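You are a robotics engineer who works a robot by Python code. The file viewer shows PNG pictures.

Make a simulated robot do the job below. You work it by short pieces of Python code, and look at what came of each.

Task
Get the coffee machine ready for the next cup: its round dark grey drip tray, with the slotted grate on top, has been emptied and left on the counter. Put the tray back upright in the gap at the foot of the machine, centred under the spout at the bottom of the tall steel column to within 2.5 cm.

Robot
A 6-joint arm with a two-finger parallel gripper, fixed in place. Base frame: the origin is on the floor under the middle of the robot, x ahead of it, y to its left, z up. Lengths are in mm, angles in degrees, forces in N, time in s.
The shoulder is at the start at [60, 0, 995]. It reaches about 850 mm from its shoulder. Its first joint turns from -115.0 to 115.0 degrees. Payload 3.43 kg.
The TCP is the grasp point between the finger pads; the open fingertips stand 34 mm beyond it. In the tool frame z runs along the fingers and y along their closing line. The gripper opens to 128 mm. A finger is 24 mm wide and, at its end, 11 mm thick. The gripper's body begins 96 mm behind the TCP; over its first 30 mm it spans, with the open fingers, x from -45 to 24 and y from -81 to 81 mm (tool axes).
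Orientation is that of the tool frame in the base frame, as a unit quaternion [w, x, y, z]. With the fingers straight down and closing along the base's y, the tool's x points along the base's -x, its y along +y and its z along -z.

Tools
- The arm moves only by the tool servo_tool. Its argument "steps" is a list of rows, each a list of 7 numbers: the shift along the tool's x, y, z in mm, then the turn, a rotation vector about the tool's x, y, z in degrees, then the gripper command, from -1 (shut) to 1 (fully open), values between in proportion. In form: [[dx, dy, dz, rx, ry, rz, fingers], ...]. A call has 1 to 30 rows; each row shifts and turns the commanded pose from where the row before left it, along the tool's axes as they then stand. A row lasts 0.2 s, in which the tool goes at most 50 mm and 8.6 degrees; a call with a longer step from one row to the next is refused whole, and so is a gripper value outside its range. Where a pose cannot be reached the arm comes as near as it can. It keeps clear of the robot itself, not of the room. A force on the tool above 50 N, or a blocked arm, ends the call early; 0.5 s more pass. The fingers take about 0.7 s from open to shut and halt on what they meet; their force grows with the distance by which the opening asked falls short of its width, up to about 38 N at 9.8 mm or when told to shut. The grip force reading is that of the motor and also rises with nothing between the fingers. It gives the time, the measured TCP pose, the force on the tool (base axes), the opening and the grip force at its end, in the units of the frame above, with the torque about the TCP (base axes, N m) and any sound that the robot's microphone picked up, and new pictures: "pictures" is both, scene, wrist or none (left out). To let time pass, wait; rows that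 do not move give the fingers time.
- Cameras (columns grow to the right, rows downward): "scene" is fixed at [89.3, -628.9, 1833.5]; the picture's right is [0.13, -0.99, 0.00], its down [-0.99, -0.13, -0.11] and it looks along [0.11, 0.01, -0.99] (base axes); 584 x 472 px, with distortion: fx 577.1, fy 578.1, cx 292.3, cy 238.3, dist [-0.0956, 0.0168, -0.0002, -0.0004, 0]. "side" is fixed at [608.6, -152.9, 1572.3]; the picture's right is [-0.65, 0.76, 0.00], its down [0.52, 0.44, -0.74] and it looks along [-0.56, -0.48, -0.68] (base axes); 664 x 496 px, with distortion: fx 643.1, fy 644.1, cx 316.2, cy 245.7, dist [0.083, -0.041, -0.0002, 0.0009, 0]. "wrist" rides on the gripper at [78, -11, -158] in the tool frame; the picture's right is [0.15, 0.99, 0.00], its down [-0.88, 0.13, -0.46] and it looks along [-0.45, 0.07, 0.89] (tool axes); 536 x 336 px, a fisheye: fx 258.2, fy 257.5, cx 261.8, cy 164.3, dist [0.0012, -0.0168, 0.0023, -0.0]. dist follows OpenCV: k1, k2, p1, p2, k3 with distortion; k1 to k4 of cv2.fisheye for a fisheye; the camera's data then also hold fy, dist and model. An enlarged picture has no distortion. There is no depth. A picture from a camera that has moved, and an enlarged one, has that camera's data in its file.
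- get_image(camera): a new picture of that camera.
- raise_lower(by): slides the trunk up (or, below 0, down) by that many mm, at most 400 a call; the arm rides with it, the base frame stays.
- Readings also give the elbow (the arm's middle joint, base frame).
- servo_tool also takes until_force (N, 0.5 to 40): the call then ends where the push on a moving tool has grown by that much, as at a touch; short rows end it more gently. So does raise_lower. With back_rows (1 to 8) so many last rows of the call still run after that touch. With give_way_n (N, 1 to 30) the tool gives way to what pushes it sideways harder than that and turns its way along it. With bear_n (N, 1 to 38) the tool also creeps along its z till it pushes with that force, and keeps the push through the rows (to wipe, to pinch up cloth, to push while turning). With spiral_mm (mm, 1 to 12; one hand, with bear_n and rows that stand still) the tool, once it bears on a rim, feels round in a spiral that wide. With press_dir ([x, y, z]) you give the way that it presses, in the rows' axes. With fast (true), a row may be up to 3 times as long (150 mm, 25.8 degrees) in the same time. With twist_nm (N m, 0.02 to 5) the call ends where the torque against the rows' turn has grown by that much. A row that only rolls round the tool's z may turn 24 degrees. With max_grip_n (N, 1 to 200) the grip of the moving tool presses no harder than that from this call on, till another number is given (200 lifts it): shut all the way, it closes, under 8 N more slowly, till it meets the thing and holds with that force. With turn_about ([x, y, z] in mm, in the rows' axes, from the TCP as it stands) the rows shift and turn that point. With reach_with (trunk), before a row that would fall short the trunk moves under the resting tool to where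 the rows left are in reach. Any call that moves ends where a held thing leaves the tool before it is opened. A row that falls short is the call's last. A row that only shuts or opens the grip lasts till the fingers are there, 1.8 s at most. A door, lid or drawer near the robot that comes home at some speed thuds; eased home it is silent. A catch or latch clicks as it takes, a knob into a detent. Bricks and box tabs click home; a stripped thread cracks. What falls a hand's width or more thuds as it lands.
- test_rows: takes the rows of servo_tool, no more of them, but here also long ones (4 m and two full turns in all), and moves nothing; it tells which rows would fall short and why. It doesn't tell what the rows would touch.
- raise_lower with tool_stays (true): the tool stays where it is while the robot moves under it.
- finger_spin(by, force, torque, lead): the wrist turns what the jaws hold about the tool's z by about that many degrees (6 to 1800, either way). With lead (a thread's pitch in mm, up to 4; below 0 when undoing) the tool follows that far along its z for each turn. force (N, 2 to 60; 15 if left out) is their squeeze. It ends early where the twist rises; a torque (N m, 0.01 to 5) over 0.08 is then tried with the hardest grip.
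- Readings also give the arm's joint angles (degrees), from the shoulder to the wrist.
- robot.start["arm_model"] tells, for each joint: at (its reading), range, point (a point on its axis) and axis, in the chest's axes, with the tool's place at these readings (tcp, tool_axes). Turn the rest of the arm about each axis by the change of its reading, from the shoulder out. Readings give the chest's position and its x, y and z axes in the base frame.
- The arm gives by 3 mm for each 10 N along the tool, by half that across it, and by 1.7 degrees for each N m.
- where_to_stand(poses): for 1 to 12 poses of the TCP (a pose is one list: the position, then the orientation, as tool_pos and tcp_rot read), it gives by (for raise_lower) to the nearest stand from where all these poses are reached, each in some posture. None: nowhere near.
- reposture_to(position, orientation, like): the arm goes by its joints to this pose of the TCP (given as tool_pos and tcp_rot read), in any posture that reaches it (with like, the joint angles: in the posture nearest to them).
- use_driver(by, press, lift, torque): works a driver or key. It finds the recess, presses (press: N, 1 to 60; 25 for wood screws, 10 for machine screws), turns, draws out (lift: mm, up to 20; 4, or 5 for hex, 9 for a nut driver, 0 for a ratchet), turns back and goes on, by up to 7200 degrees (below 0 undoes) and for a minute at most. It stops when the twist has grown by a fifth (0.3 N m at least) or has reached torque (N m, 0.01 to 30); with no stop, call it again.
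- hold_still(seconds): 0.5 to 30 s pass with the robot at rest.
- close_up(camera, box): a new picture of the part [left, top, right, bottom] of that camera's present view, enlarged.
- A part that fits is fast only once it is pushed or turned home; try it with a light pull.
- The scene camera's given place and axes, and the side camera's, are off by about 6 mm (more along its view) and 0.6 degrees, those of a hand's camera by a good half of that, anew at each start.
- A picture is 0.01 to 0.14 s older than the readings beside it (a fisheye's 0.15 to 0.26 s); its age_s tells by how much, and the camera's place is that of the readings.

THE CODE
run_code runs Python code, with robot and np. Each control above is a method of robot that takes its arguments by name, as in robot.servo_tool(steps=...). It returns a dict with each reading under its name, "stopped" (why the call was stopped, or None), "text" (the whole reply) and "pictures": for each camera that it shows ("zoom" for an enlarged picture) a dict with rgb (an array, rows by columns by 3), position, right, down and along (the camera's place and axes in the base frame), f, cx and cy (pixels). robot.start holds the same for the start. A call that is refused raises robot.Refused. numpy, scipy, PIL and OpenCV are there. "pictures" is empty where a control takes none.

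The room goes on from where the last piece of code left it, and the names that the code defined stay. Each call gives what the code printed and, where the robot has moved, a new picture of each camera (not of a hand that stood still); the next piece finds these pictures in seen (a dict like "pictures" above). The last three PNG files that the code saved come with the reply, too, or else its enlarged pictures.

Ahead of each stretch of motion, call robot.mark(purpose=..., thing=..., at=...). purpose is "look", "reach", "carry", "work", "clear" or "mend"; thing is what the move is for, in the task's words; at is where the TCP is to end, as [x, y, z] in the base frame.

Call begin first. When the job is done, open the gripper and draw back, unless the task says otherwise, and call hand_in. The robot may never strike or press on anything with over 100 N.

Request:
begin()

```text
The code runs in /workdir/runs/start0.
time: 0.0
tool_pos: [252.1, -277.4, 1183.8]
tcp_rot: [0.0, 0.0, 1.0, 0.0]
force: [-0.1, -0.7, -0.5]
torque: [0.01, -0.06, 0.01]
width: 128.0
grip_force: 0.1
joint angles: [55.4, 7.2, 0.0, 59.9, 0.0, 112.9, -55.4]
elbow: [103.3, -61.3, 1285.2]
trunk travel left (down, up): [-675.0, 315.0]
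chest position: [0.9, -0.5, 994.5]
chest axes: [[1.0, 0.0, 0.0], [0.0, 1.0, 0.0], [0.0, 0.0, 1.0]]
at 0 s; pictures: scene, wrist, side
```

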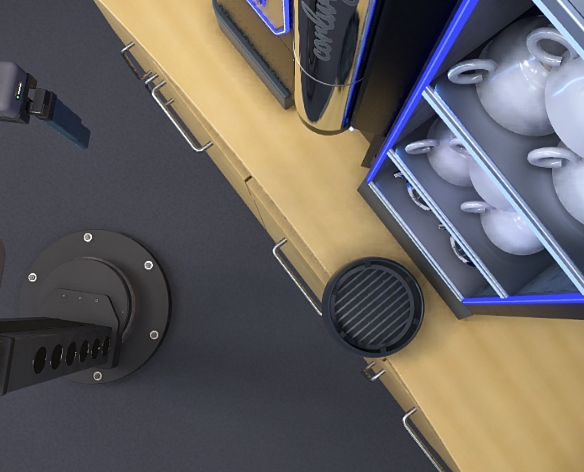

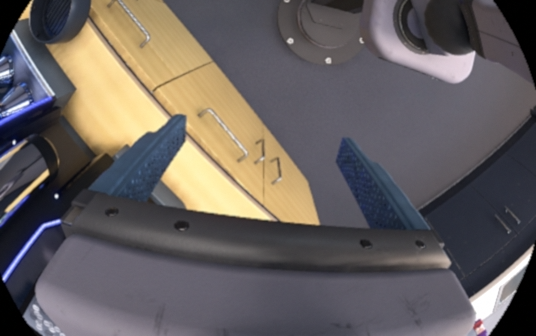

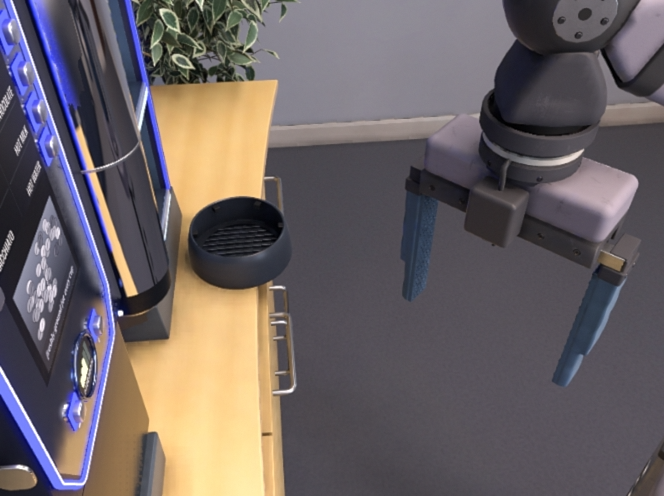

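```python
print(robot.start.keys())
for k,v in robot.start['pictures'].items():
    print(k,{a:b for a,b in v.items() if a!='rgb'})
print(robot.start['arm_model'])
r=robot.close_up(camera='scene',box=[300,235,450,375])
print(r['text'])
Z1=r['pictures']['zoom']
print({a:b for a,b in Z1.items() if a!='rgb'},Z1['rgb'].shape)
r=robot.close_up(camera='side',box=[170,175,320,305])
Z2=r['pictures']['zoom']
r=robot.close_up(camera='scene',box=[240,20,420,190])
Z3=r['pictures']['zoom']
```

```text
dict_keys(['stopped', 'text', 'time', 'tool_pos', 'tcp_rot', 'force', 'torque', 'width', 'grip_force', 'joint angles', 'elbow', 'trunk travel left (down, up)', 'chest position', 'chest axes', 'pictures', 'arm_model'])
scene {'position': array([  89.3, -628.9, 1833.5]), 'right': array([ 0.1292, -0.9916,  0.    ]), 'down': array([-0.9854, -0.1284, -0.1114]), 'along': array([ 0.1105,  0.0144, -0.9938]), 'f': 577.1, 'cx': 292.3, 'cy': 238.3, 'fy': 578.1, 'dist': array([-0.0956,  0.0168, -0.0002, -0.0004,  0.    ]), 'model': 'radial', 'age_s': 0.024}
wrist {'position': array([ 175.1, -288.2, 1342.9]), 'right': array([-1.463e-01,  9.892e-01, -6.000e-04]), 'down': array([0.8804, 0.1306, 0.456 ]), 'along': array([ 0.4512,  0.0662, -0.89  ]), 'f': 258.2, 'cx': 261.8, 'cy': 164.3, 'fy': 257.5, 'dist': array([ 0.0012, -0.0168,  0.0023, -0.    ]), 'model': 'fisheye', 'age_s': 0.217}
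side {'position': array([ 608.6, -152.9, 1572.3]), 'right': array([-0.6455,  0.7637,  0.    ]), 'down': array([ 0.5167,  0.4367, -0.7364]), 'along': array([-0.5624, -0.4754, -0.6766]), 'f': 643.1, 'cx': 316.2, 'cy': 245.7, 'fy': 644.1, 'dist': array([ 0.083 , -0.041 , -0.0002,  0.0009,  0.    ]), 'model': 'radial', 'age_s': 0.055}
{'at': [55.43, 7.17, 0.0, 59.93, -0.01, 112.9, -55.43], 'range': [[-112.0, 112.0], [-18.0, 155.0], [0.0, 0.0], [2.0, 147.0], [-164.0, 164.0], [-115.0, 115.0], [-172.0, 172.0]], 'point': [[60.0, 0.0, -100.0], [60.0, 0.0, 0.0], [66.3, -9.2, 88.4], [100.7, -59.1, 290.3], [143.7, -121.5, 360.3], [251.4, -277.7, 440.5], [251.4, -277.7, 370.5]], 'axis': [[0.0, 0.0, -1.0], [0.8234, 0.5674, 0.0], [0.0, 0.0, 0.0], [0.8234, 0.5674, 0.0], [0.5227, -0.7585, 0.3892], [0.8235, 0.5674, -0.0001], [-0.0001, -0.0001, -1.0]], 'slides': [False, False, False, False, False, False, False], 'tcp': [251.4, -277.8, 189.5], 'tool_axes': [[-1.0, 0.0001, 0.0001], [0.0001, 1.0, -0.0001], [-0.0001, -0.0001, -1.0]]}
3.36 times; it has an f, cx and cy of its own
{'position': array([  89.3, -628.9, 1833.5]), 'right': array([ 0.1292, -0.9916,  0.    ]), 'down': array([-0.9854, -0.1284, -0.1114]), 'along': array([ 0.1105,  0.0144, -0.9938]), 'f': 1936.4, 'cx': 11.0, 'cy': 11.0, 'age_s': 0.024} (475, 584, 3)
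at 0 s; pictures: 002_zoom.png, 003_zoom.png, 004_zoom.png
```

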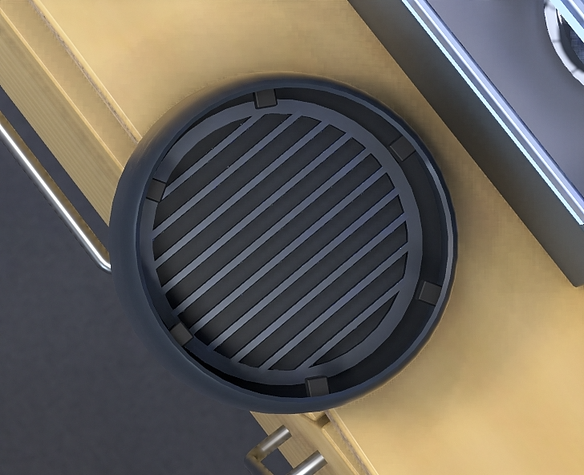

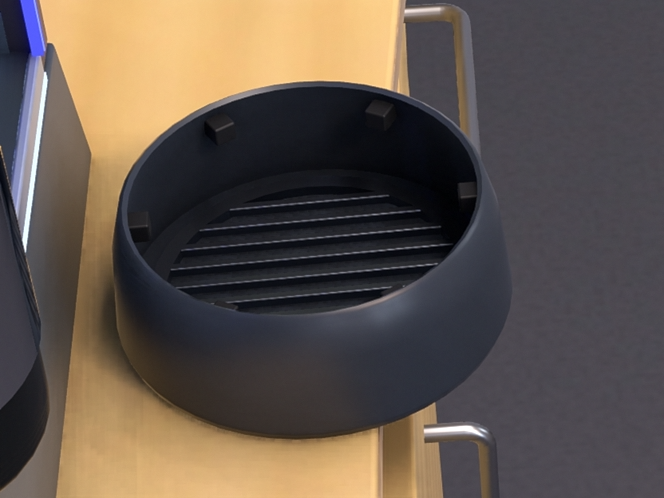

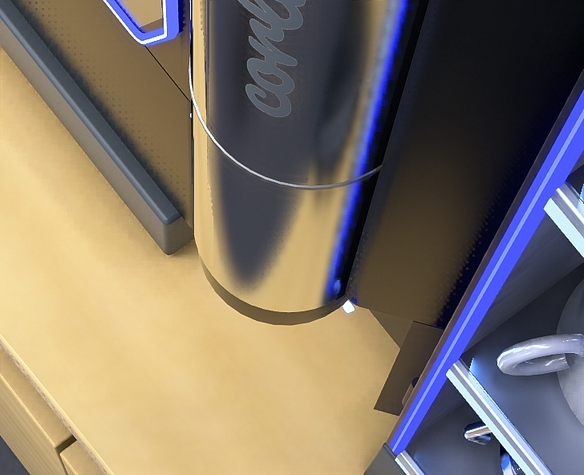

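```python
import cv2
from PIL import Image
def ray(P,u,v):
    fx=P['f'];fy=P.get('fy',P['f'])
    K=np.array([[fx,0,P['cx']],[0,fy,P['cy']],[0,0,1.]])
    pt=np.array([[[u,v]]],float)
    m=P.get('model',None)
    if m=='fisheye': x,y=cv2.fisheye.undistortPoints(pt,K,np.array(P['dist'],float))[0,0]
    elif m=='radial': x,y=cv2.undistortPoints(pt,K,np.array(P['dist'],float))[0,0]
    else: x,y=(u-P['cx'])/fx,(v-P['cy'])/fy
    d=x*np.array(P['right'])+y*np.array(P['down'])+np.array(P['along'])
    return np.array(P['position'],float),d/np.linalg.norm(d)
def onz(P,u,v,z):
    o,d=ray(P,u,v); return o+d*(z-o[2])/d[2]
def proj(P,X):
    X=np.atleast_2d(np.array(X,float))-P['position']
    c=np.stack([X@P['right'],X@P['down'],X@P['along']],1)
    fx=P['f'];fy=P.get('fy',P['f'])
    K=np.array([[fx,0,P['cx']],[0,fy,P['cy']],[0,0,1.]])
    m=P.get('model',None)
    if m=='fisheye':
        r=np.hypot(c[:,0],c[:,1]);th=np.arctan2(r,c[:,2]);k=P['dist']
        td=th*(1+k[0]*th**2+k[1]*th**4+k[2]*th**6+k[3]*th**8)
        s=td/np.maximum(r,1e-9)
        return np.stack([fx*c[:,0]*s+P['cx'],fy*c[:,1]*s+P['cy']],1)
    d=np.array(P['dist'],float) if m=='radial' else np.zeros(5)
    return cv2.projectPoints(c.reshape(-1,1,3),np.zeros(3),np.zeros(3),K,d)[0].reshape(-1,2)
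def tri(*obs):
    A=np.zeros((3,3));b=np.zeros(3);R=[]
    for P,u,v in obs:
        o,d=ray(P,u,v);M=np.eye(3)-np.outer(d,d);A+=M;b+=M@o;R.append((o,M))
    X=np.linalg.solve(A,b)
    return X.round(1),[round(float(np.linalg.norm(M@(X-o))),1) for o,M in R]
def save(rgb,name,scale=1,gamma=1):
    a=(255*(np.asarray(rgb)/255.)**gamma).astype(np.uint8)
    im=Image.fromarray(a)
    if scale!=1: im=im.resize((int(im.width*scale),int(im.height*scale)),Image.LANCZOS)
    im.save(name)
S=robot.start['pictures']
save(Z1['rgb'],'a.png',2,0.6)
save(Z2['rgb'],'b.png',2,0.6)
Z4=robot.close_up(camera='wrist',box=[0,0,160,110])['pictures']['zoom']
save(Z4['rgb'],'c.png',2,0.6)
```

```text
at 0 s; pictures: a.png, b.png, c.png
```

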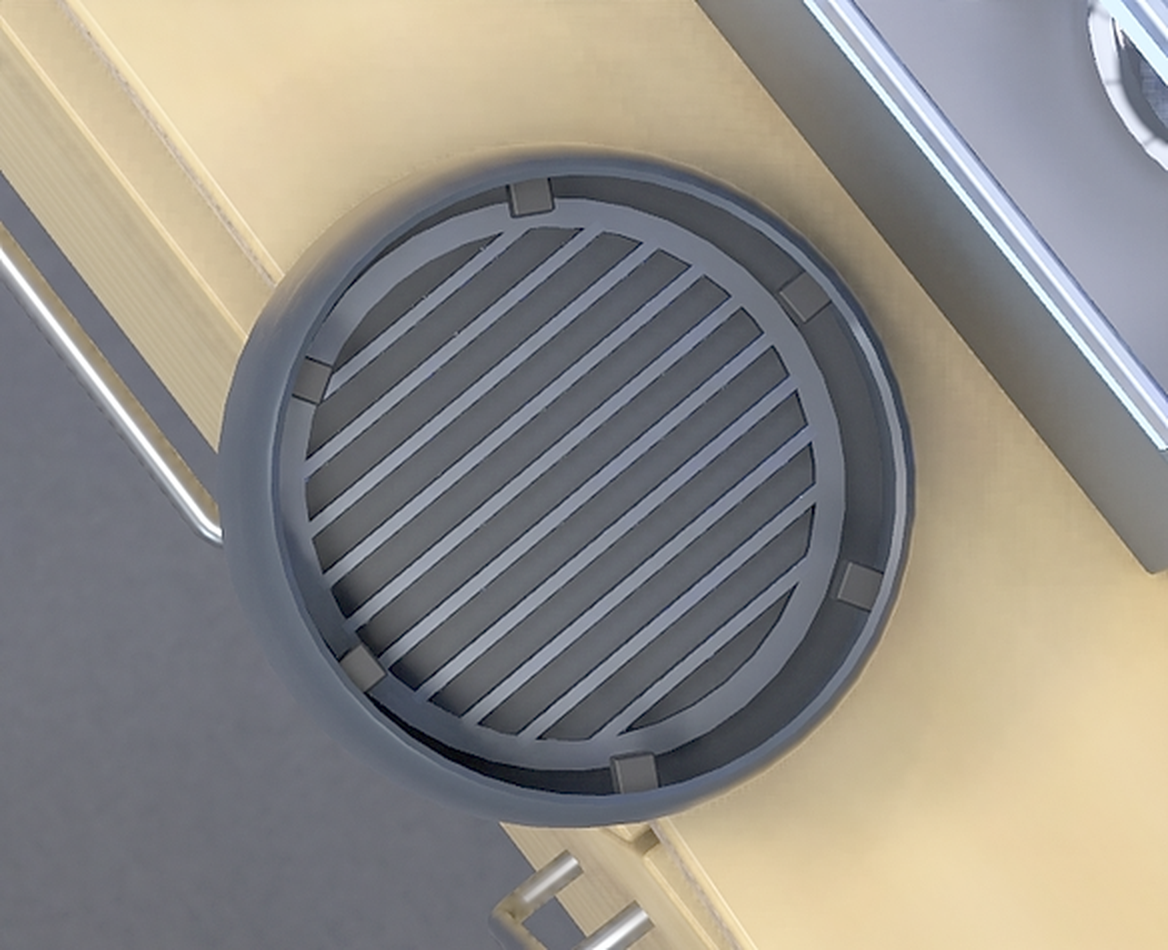

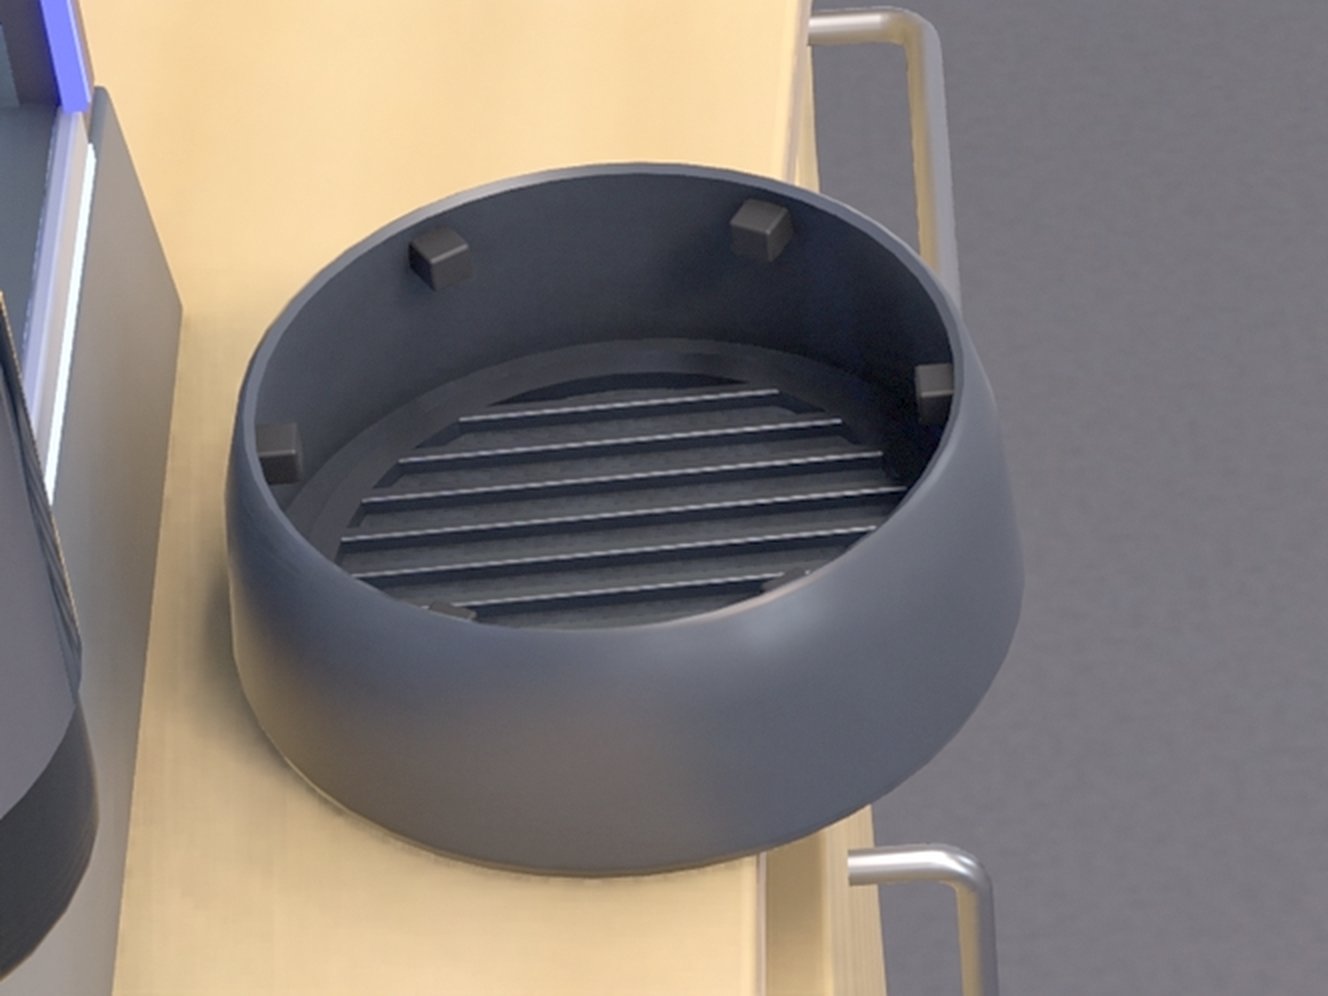

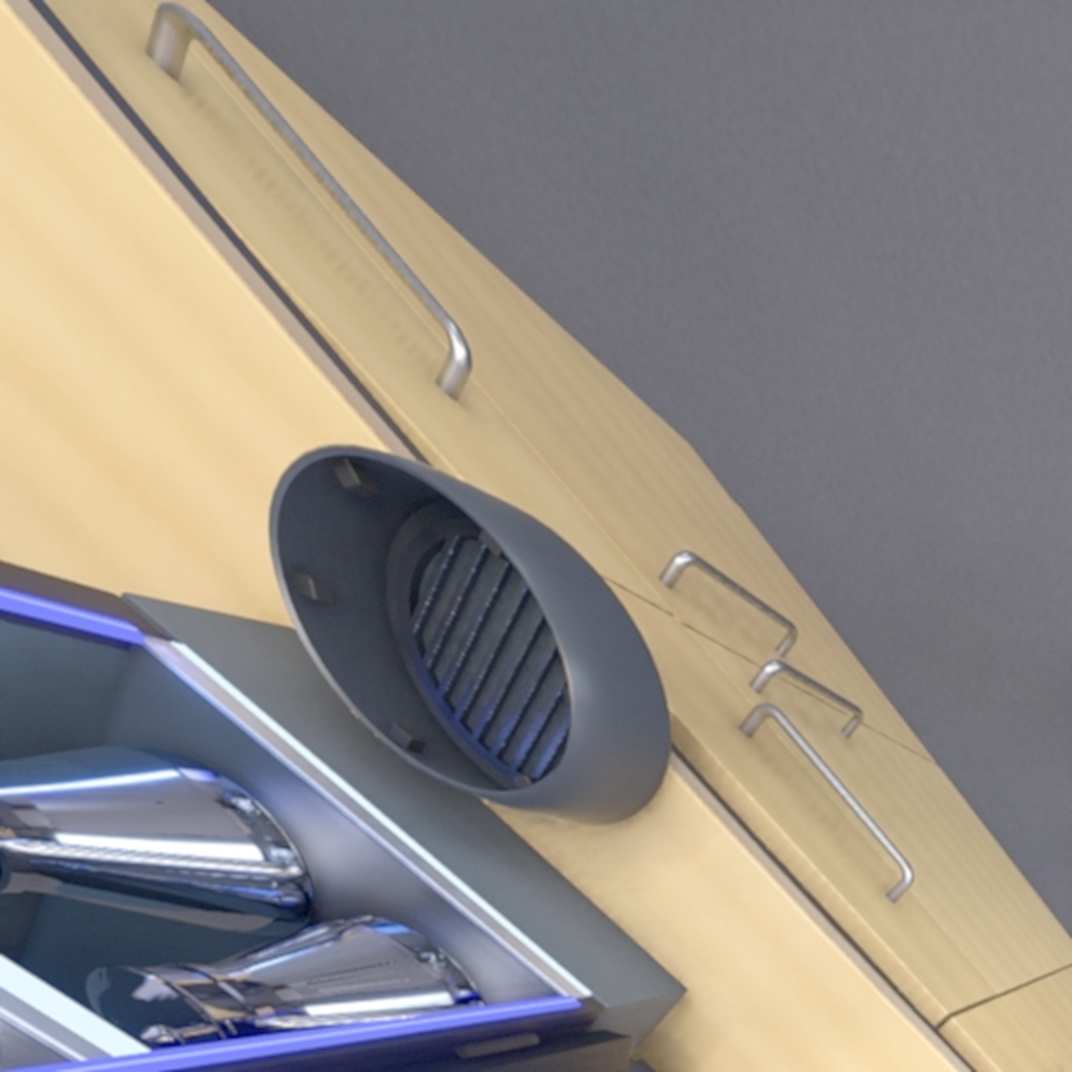

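```python
def h(P,u,v,s=2): return (P,(u+.5)/s-.5,(v+.5)/s-.5)
# lugs
print('lug A',tri(h(Z1,858,586),h(Z2,440,243)))
print('lug B',tri(h(Z1,634,773),h(Z2,760,216)))
print('lug C',tri(h(Z1,805,296),h(Z2,275,438)))
print('lug D',tri(h(Z1,362,668),h(Z2,938,379)))
# grate bar ends
print('bar end',tri(h(Z1,797,578),h(Z2,460,417)))
print('bar end',tri(h(Z1,612,735),h(Z2,778,390)))
# cup warmer bottom corner
print('warmer corner',tri(h(Z1,1152,573),h(Z2,183,312)))
print('warmer corner2',tri((S['scene'],358.5,190),(S['side'],168,338)))
```

```text
lug A (array([  80.2, -828. ,  890.4]), [6.4, 6.4])
lug B (array([  29.5, -779.4,  891.8]), [6.0, 6.0])
lug C (array([ 147.4, -807.4,  890.8]), [7.0, 7.0])
lug D (array([  45.8, -711.6,  892.7]), [6.1, 6.1])
bar end (array([  81.4, -824.3,  842.6]), [4.2, 4.2])
bar end (array([  33.4, -778.3,  844.7]), [9.1, 9.1])
warmer corner (array([  91.8, -913.6,  832.4]), [7.8, 7.8])
warmer corner2 (array([ 293.4, -712.9,  837.6]), [8.3, 8.3])
at 0 s; pictures: none, as the robot has not moved
```

```python
Z5=robot.close_up(camera='side',box=[60,240,300,496])['pictures']['zoom']
Z6=robot.close_up(camera='wrist',box=[0,70,170,230])['pictures']['zoom']
save(Z3['rgb'],'a.png',2,0.6)
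save(Z5['rgb'],'b.png',2,0.6)
save(Z6['rgb'],'c.png',2,0.6)
```

```text
at 0 s; pictures: a.png, b.png, c.png
```

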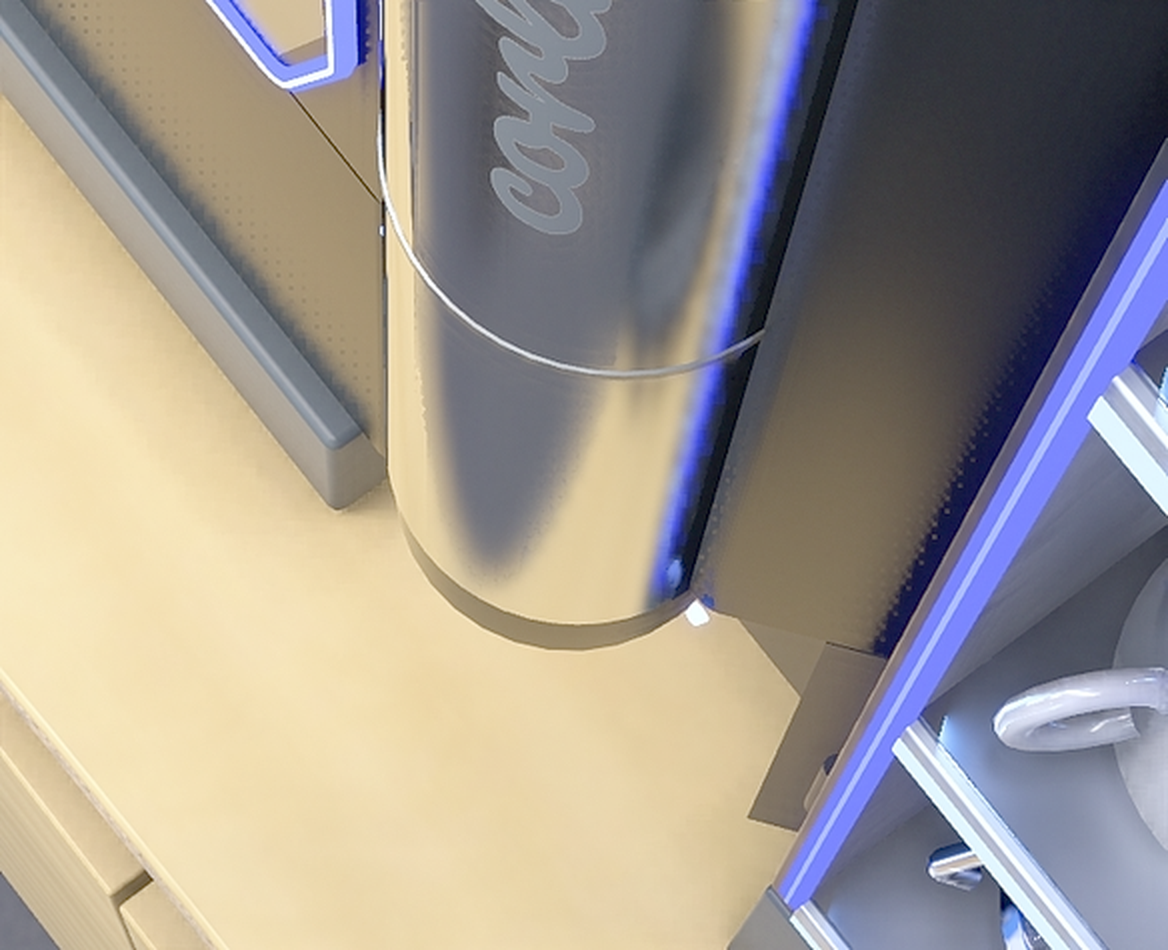

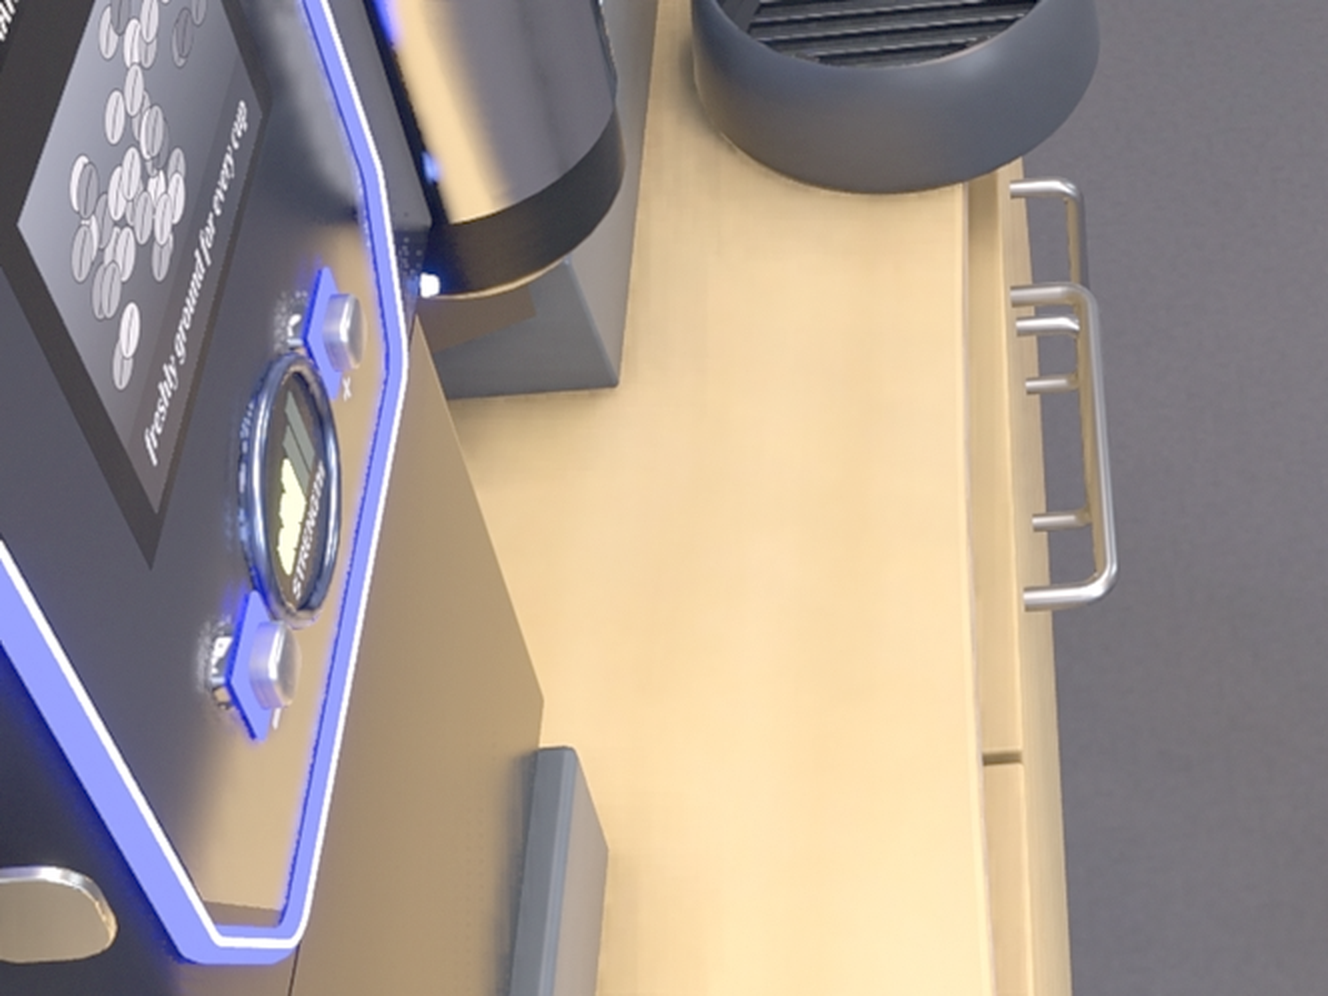

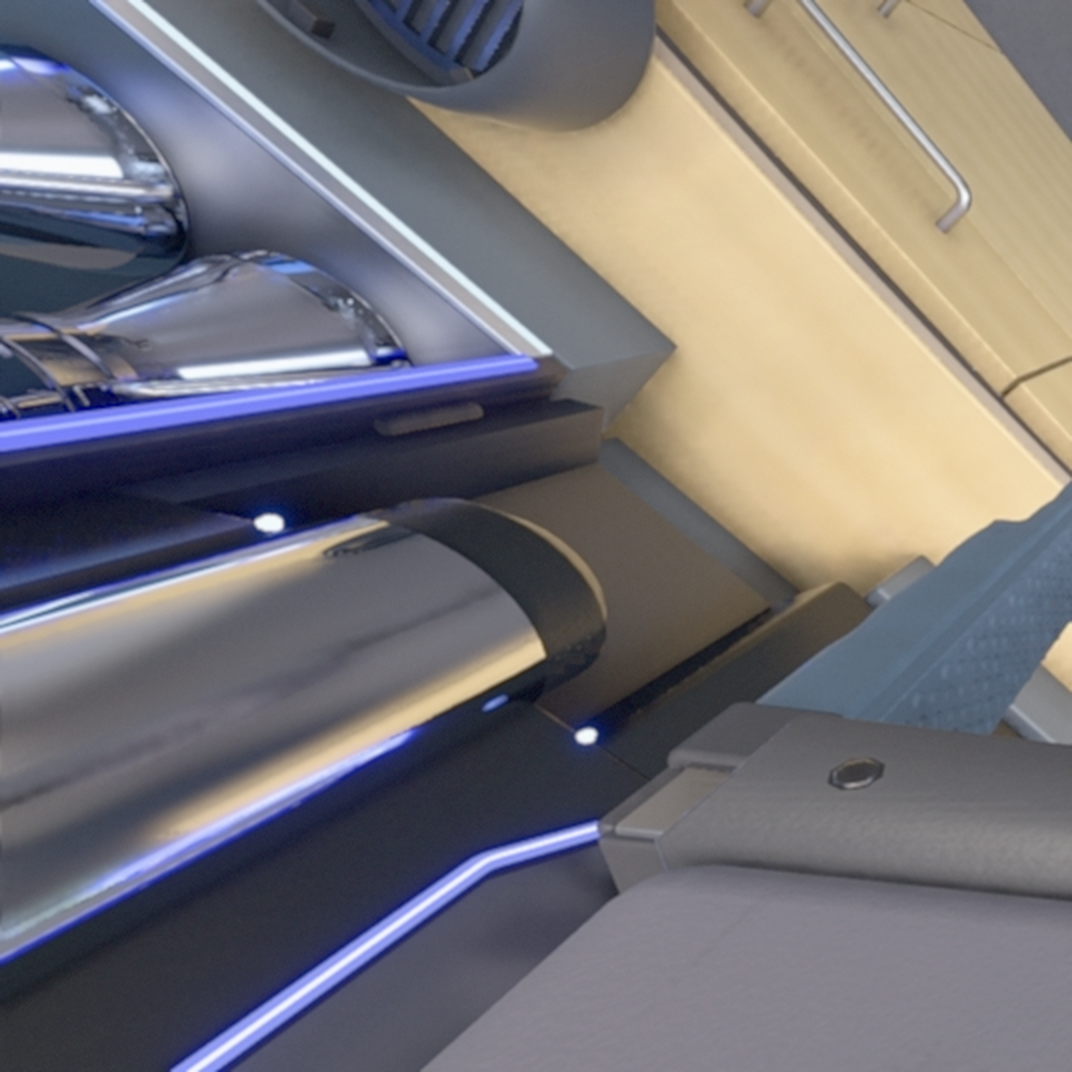

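```python
from scipy.optimize import least_squares
from scipy.spatial.transform import Rotation as Rot
for n,Z in [('scene',Z1),('side',Z2),('scene',Z3),('wrist',Z4),('side',Z5),('wrist',Z6)]: Z['cam']=n
for n in S: S[n]['cam']=n
F={
'lugA':[h(Z1,858,586),h(Z2,440,243),h(Z4,303,583)],
'lugB':[h(Z1,634,773),h(Z2,760,216),h(Z4,346,473)],
'lugC':[h(Z1,805,296),h(Z2,275,438),h(Z4,400,738)],
'wc1':[h(Z1,1152,573),h(Z2,183,312)],
'wc2':[(S['scene'],358.5,190),h(Z5,618,386),h(Z6,675,348),h(Z4,686,991)],
'wtop1':[h(Z2,103,87),h(Z4,124,594)],
'wtop2':[h(Z3,770,888),h(Z5,568,262),h(Z6,570,370)],
'plinth':[h(Z3,338,511),h(Z5,608,848),h(Z6,928,556)],
'drawer':[h(Z3,114,900),h(Z5,1023,757)],
'drawer_in':[h(Z3,148,875),h(Z5,983,759),h(Z6,1003,393)],
'led1':[h(Z3,697,613),h(Z6,269,523)],
'led2':[h(Z5,428,285),h(Z6,586,736)],
'post':[h(Z3,749,818),h(Z5,535,317),h(Z6,602,407)],
'post2':[h(Z3,828,643),h(Z6,598,462)],
'panelc':[h(Z5,543,700),h(Z6,836,582)],
}
for k,v in F.items(): print(k,tri(*v))
```

```text
lugA (array([  81.3, -827.6,  891.3]), [5.8, 7.0, 1.6])
lugB (array([  30.6, -779.2,  892.1]), [5.5, 6.7, 1.8])
lugC (array([ 149.2, -806.7,  892. ]), [6.2, 8.0, 2.7])
wc1 (array([  91.8, -913.6,  832.4]), [7.8, 7.8])
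wc2 (array([ 295.7, -710.9,  839.6]), [8.3, 10.4, 2.2, 2.2])
wtop1 (array([ 108.4, -891. ,  919.8]), [1.5, 1.5])
wtop2 (array([ 299.7, -713.8,  909.8]), [7.5, 8.8, 2.1])
plinth (array([ 420.6, -565.6,  841.1]), [9.3, 9.0, 3.6])
drawer (array([ 292.6, -508.3,  796.8]), [8.1, 8.1])
drawer_in (array([ 303.4, -517.9,  799. ]), [7.8, 8.9, 1.9])
led1 (array([ 328.9, -677.7, 1080.8]), [1.4, 1.4])
led2 (array([ 406.7, -579.5, 1088.6]), [1.2, 1.2])
post (array([ 320.9, -706.1,  905.5]), [7.2, 8.3, 1.5])
post2 (array([ 373.7, -731.1,  895.5]), [11.3, 11.3])
panelc (array([ 413. , -577.6,  913.9]), [5.1, 5.1])
at 0 s; pictures: none, as the robot has not moved
```

```python
CAMS=['scene','side','wrist']
corr={c:np.zeros(6) for c in CAMS}
def adj(P,cr=None):
    c=(cr or corr)[P['cam']]
    R=np.stack([P['right'],P['down'],P['along']],1)
    R2=R@Rot.from_rotvec(np.radians(c[3:])).as_matrix()
    Q=dict(P);Q['position']=np.array(P['position'])+R@c[:3];Q['right'],Q['down'],Q['along']=R2.T
    return Q
def bundle(F,skip=()):
    keys=[k for k in F if k not in skip]
    X0=np.concatenate([np.zeros(18)]+[tri(*F[k])[0] for k in keys])
    sig=np.array([4,4,6,.4,.4,.4]*2+[2,2,3,.22,.22,.22])
    def res(x):
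        cr={c:x[6*i:6*i+6] for i,c in enumerate(CAMS)}
        r=list(x[:18]/sig)
        for j,k in enumerate(keys):
            X=x[18+3*j:21+3*j]
            for P,u,v in F[k]:
                r+=list((proj(adj(P,cr),X)[0]-[u,v])/1.5)
        return np.array(r)
    s=least_squares(res,X0,loss='soft_l1')
    cr={c:s.x[6*i:6*i+6] for i,c in enumerate(CAMS)}
    return cr
corr=bundle(F,skip=('panelc','post2'))
print({k:v.round(2) for k,v in corr.items()})
def T(*obs): return tri(*[(adj(P),u,v) for P,u,v in obs])
for k,v in F.items(): print(k,T(*v))
```

```text
{'scene': array([-0.35,  1.34,  5.89, -0.05, -0.4 , -0.15]), 'side': array([-0.68,  0.95, -4.22,  0.03, -0.31,  0.65]), 'wrist': array([-0.18,  0.01, -1.09,  0.08, -0.  ,  0.02])}
lugA (array([  82.9, -823.8,  896.1]), [0.3, 0.5, 0.5])
lugB (array([  32.4, -775.9,  896.4]), [0.2, 0.3, 0.2])
lugC (array([ 150.2, -803.3,  896.5]), [0.4, 0.2, 0.6])
wc1 (array([  95.4, -907.8,  840.3]), [0.5, 0.5])
wc2 (array([ 295.4, -709.4,  842.4]), [1.0, 1.4, 0.7, 0.8])
wtop1 (array([ 105.2, -906.1,  912.2]), [0.0, 0.0])
wtop2 (array([ 299.8, -711.8,  912.9]), [0.3, 0.5, 0.3])
plinth (array([ 420.8, -565. ,  842.4]), [1.0, 1.3, 2.1])
drawer (array([ 294. , -507.3,  797.7]), [0.2, 0.2])
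drawer_in (array([ 303.8, -517.6,  799.3]), [0.5, 0.8, 1.0])
led1 (array([ 324.2, -670.9, 1086.2]), [0.4, 0.4])
led2 (array([ 409.6, -586. , 1085.9]), [0.3, 0.3])
post (array([ 321. , -704.2,  908.5]), [0.4, 0.5, 0.8])
post2 (array([ 367.3, -721.9,  905.8]), [10.2, 10.2])
panelc (array([ 416.7, -586.1,  906.8]), [2.8, 2.8])
at 0 s; pictures: none, as the robot has not moved
```

```python
def fitcirc(obs,x0):
    obs=[(adj(P),u,v) for P,u,v in obs]
    def res(x):
        return [np.linalg.norm(onz(P,u,v,x[2])[:2]-x[:2])-x[3] for P,u,v in obs]
    s=least_squares(res,x0);return s.x.round(1),np.round(s.fun,1)
rim=[h(Z1,*p) for p in [(560,176),(700,200),(820,290),(895,470),(865,620),(740,755),(590,795),(450,757),(330,640),(280,480),(320,335),(420,222)]]+[h(Z2,*p) for p in [(640,173),(800,198),(915,270),(954,370),(905,490),(760,595),(580,628),(420,603),(310,540),(257,420),(300,305),(450,205)]]
print('inner rim',fitcirc(rim,[100,-765,905,75]))
ring=[h(Z3,*p) for p in [(381,170),(400,238),(450,305),(520,353),(620,376),(700,363),(762,334)]]+[(S['side'],*p) for p in [(85,171),(100,169),(120,161),(135,149)]]
print('ring',fitcirc(ring,[370,-630,1250,50]))
bot=[h(Z3,*p) for p in [(410,535),(450,580),(510,613),(580,625),(640,616),(685,597)]]+[h(Z5,*p) for p in [(450,223),(500,213),(550,187),(590,150),(612,110)]]+[h(Z6,*p) for p in [(380,518),(440,539),(500,583),(535,630),(546,660)]]
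print('steel bottom',fitcirc(bot,[370,-630,1120,50]))
bot2=[h(Z3,*p) for p in [(420,572),(470,620),(560,650),(630,638),(675,613)]]+[h(Z5,*p) for p in [(450,297),(500,292),(560,262),(605,220)]]+[h(Z6,*p) for p in [(480,502),(550,535),(595,585),(606,630)]]
print('band bottom',fitcirc(bot2,[370,-630,1090,50]))
e=[onz(adj(P),u,v,841) for P,u,v in [h(Z1,72,0),h(Z1,283,275),h(Z1,665,820),h(Z1,755,948),h(Z3,0,672),h(Z3,225,948),h(Z2,803,0),h(Z2,755,990),h(Z5,962,200),h(Z5,985,990)]]
U=np.array([.709,.705,0]);U/=np.linalg.norm(U);N=np.array([U[1],-U[0],0])
def un(X): X=np.array(X,float);return np.array([X[:2]@U[:2],X[:2]@N[:2],X[2]]).round(1)
for x in e: print(un(x))
for k,v in F.items(): print(k,un(T(*v)[0]))
for nme,o,x0 in [('rim',rim,[100,-765,905,75]),('ring',ring,[370,-630,1250,50]),('bot',bot,[370,-630,1120,50]),('bot2',bot2,[370,-630,1090,50])]: print(nme,un(fitcirc(o,x0)[0][:3]))
print('back of gap',[un(onz(adj(P),u,v,841)) for P,u,v in [h(Z6,615,438),h(Z6,798,590)]])
print('shoulder',un([60,0,995]),'tcp',un(robot.start['tool_pos']))
```

```text
inner rim (array([  98.9, -756.3,  902. ,   72.6]), array([ 0.2, -0.3, -0.7,  0.1, -0.2, -0. ,  0.5, -0.1, -0.8,  0.4, -0.5,
        0.4, -0.6, -0. ,  0.6, -0.1, -0.8,  0.8,  0.3, -0.2, -0.1, -0.3,
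        0.7,  0.5]))
ring (array([ 364.4, -635.9, 1245.2,   46.4]), array([ 0.1,  0.1, -0.3, -0.2,  0.1, -0.1,  0.2, -0.7,  0.6,  0.2, -0.1]))
steel bottom (array([ 362.7, -636.9, 1082.9,   44.9]), array([ 1.1,  0.3, -0.6, -0.7, -0.3,  0.5, -0.4,  0.5, -0.1, -0.7, -0.7,
        0.6,  0.6, -0.1, -0.4,  0.5]))
band bottom (array([ 362.5, -636.1, 1051. ,   41.3]), array([ 1.1, -0.2, -0.4, -0.3,  0.2,  0. ,  0.7, -1. , -1. ,  0.3,  0.5,
        0.1, -0.1]))
[-292.1  583.   841. ]
[-380.6  583.   841. ]
[-546.3  575.9  841. ]
[-584.5  574.3  841. ]
[-77.1 579.8 841. ]
[-192.8  583.2  841. ]
[-678.9  564.   841. ]
[-346.4  581.6  841. ]
[-374.5  581.3  841. ]
[-44.4 579.8 841. ]
lugA [-522.1  642.6  896.1]
lugB [-524.1  573.   896.4]
lugC [-459.9  675.5  896.5]
wc1 [-572.4  711.   840.3]
wc2 [-290.7  711.3  842.4]
wtop1 [-564.3  716.7  912.2]
wtop2 [-289.3  716.1  912.9]
plinth [-100.   697.4  842.4]
drawer [-149.2  567.   797.7]
drawer_in [-149.5  581.2  799.3]
led1 [-243.2  704.3 1086.2]
led2 [-122.7  704.3 1085.9]
post [-268.9  725.7  908.5]
post2 [-248.6  770.9  905.8]
panelc [-117.8  709.4  906.8]
rim [-463.1  606.   902. ]
ring [-190.   707.9 1245.2]
bot [-191.9  707.4 1082.9]
bot2 [-191.5  706.7 1051. ]
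back of gap [array([-282.8,  800.5,  841. ]), array([-138.7,  799.1,  841. ])]
shoulder [ 42.5  42.3 995. ] tcp [ -16.8  374.5 1183.8]
at 0 s; pictures: none, as the robot has not moved
```

```python
C=fitcirc(rim,[100,-765,905,75])[0]
def sil(P,u,v,C=C):
    # radius of the ray from the tray's axis, at several heights (the profile lies under all of these)
    return [np.linalg.norm(onz(adj(P),u,v,z)[:2]-C[:2]) for z in zs]
zs=np.array([841,845,850,860,870,880,890,896,902])
pts=[h(Z2,*p) for p in [(226,530),(230,610),(236,675),(280,760),(350,820),(580,873),(760,850),(900,780),(990,680),(1024,575),(1010,480),(990,390),(965,320),(238,400)]]+[h(Z1,*p) for p in [(218,470),(240,360),(260,650),(400,780),(590,826),(915,480),(600,150)]]+[h(Z4,*p) for p in [(670,730),(620,822),(600,572),(500,497),(420,462)]]
print(zs)
for p in pts: print(p[0]['cam'],np.round(p[1:],0),np.round(sil(*p),1))
print('inner floor edge',[np.round(sil(*h(Z2,*p)),1)[:4] for p in [(650,338),(450,380),(320,470),(850,372)]])
# machine panel
print('panel corner',T(h(Z3,285,85),h(Z5,298,945)),un(T(h(Z3,285,85),h(Z5,298,945))[0]))
print('panel corner',T(h(Z3,285,85),h(Z5,403,370)),un(T(h(Z3,285,85),h(Z5,403,370))[0]))
Z7=robot.close_up(camera='side',box=[380,0,664,400])['pictures']['zoom'];Z7['cam']='side'
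Z8=robot.close_up(camera='scene',box=[0,40,130,170])['pictures']['zoom'];Z8['cam']='scene'
Z9=robot.close_up(camera='wrist',box=[60,90,460,300])['pictures']['zoom'];Z9['cam']='wrist'
save(Z7['rgb'],'a.png',2,0.6);save(Z8['rgb'],'b.png',1.5,0.6);save(Z9['rgb'],'c.png',2,0.6)
```

```text
[841 845 850 860 870 880 890 896 902]
side [113. 265.] [95.1 92.9 90.4 86.3 83.5 82.3 82.6 83.6 85.1]
side [115. 305.] [87.4 86.4 85.5 84.6 85.2 87.2 90.6 93.1 96.1]
side [118. 337.] [ 86.1  86.1  86.5  88.2  91.1  95.2 100.3 103.7 107.5]
side [140. 380.] [ 85.1  86.5  88.5  93.3  99.  105.4 112.4 116.8 121.4]
side [175. 410.] [ 84.6  87.1  90.3  97.3 104.7 112.6 120.8 125.8 131. ]
side [290. 436.] [ 81.7  85.5  90.2  99.7 109.3 118.9 128.5 134.3 140.1]
side [380. 425.] [ 82.2  86.   90.7 100.2 109.7 119.3 128.9 134.6 140.4]
side [450. 390.] [ 82.2  85.2  89.1  97.1 105.5 114.1 123.  128.3 133.8]
side [495. 340.] [ 82.5  84.2  86.5  91.8  98.  104.8 112.1 116.7 121.5]
side [512. 287.] [ 85.   85.   85.4  87.   90.   94.1  99.2 102.7 106.4]
side [505. 240.] [89.2 87.7 86.1 83.8 83.  83.7 85.9 87.9 90.3]
side [495. 195.] [102.   99.1  95.8  89.9  85.2  81.8  80.1  79.8  80.2]
side [482. 160.] [116.1 112.5 108.2  99.9  92.5  86.1  81.   78.7  77. ]
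side [119. 200.] [117.3 113.6 109.2 100.8  93.2  86.5  81.2  78.7  76.7]
scene [109. 235.] [85.1 85.3 85.5 85.9 86.4 86.8 87.2 87.5 87.8]
scene [120. 180.] [84.9 85.1 85.2 85.6 86.  86.4 86.8 87.  87.2]
scene [130. 325.] [86.  86.1 86.2 86.4 86.6 86.9 87.1 87.3 87.4]
scene [200. 390.] [84.7 84.5 84.4 84.1 83.8 83.6 83.4 83.2 83.1]
scene [295. 413.] [86.3 85.9 85.4 84.3 83.3 82.3 81.4 80.8 80.3]
scene [457. 240.] [90.9 90.  88.9 86.7 84.5 82.3 80.  78.7 77.4]
scene [300.  75.] [84.6 84.2 83.7 82.7 81.8 80.9 80.  79.5 79. ]
wrist [335. 365.] [ 82.3  85.4  89.3  97.1 104.9 112.7 120.5 125.1 129.8]
wrist [310. 411.] [ 83.8  85.   86.7  90.7  95.3 100.4 106.  109.6 113.3]
wrist [300. 286.] [ 84.7  86.2  88.3  92.8  97.9 103.5 109.4 113.2 117. ]
wrist [250. 248.] [87.7 86.8 86.  85.2 85.4 86.7 89.1 91.  93.2]
wrist [210. 231.] [101.3  98.8  95.8  90.4  85.9  82.6  80.5  79.9  79.8]
inner floor edge [array([88.3, 83.5, 77.6, 65.7]), array([88.3, 83.9, 78.4, 67.7]), array([85.7, 82.5, 78.8, 72. ]), array([86.9, 83.2, 78.6, 70. ])]
panel corner (array([ 514.6, -543.3,  948.4]), [5.2, 5.2]) [-18.2 748.1 948.4]
panel corner (array([ 436.7, -555.5, 1101.1]), [0.2, 0.2]) [ -82.   701.8 1101.1]
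at 0 s; pictures: a.png, b.png, c.png
```

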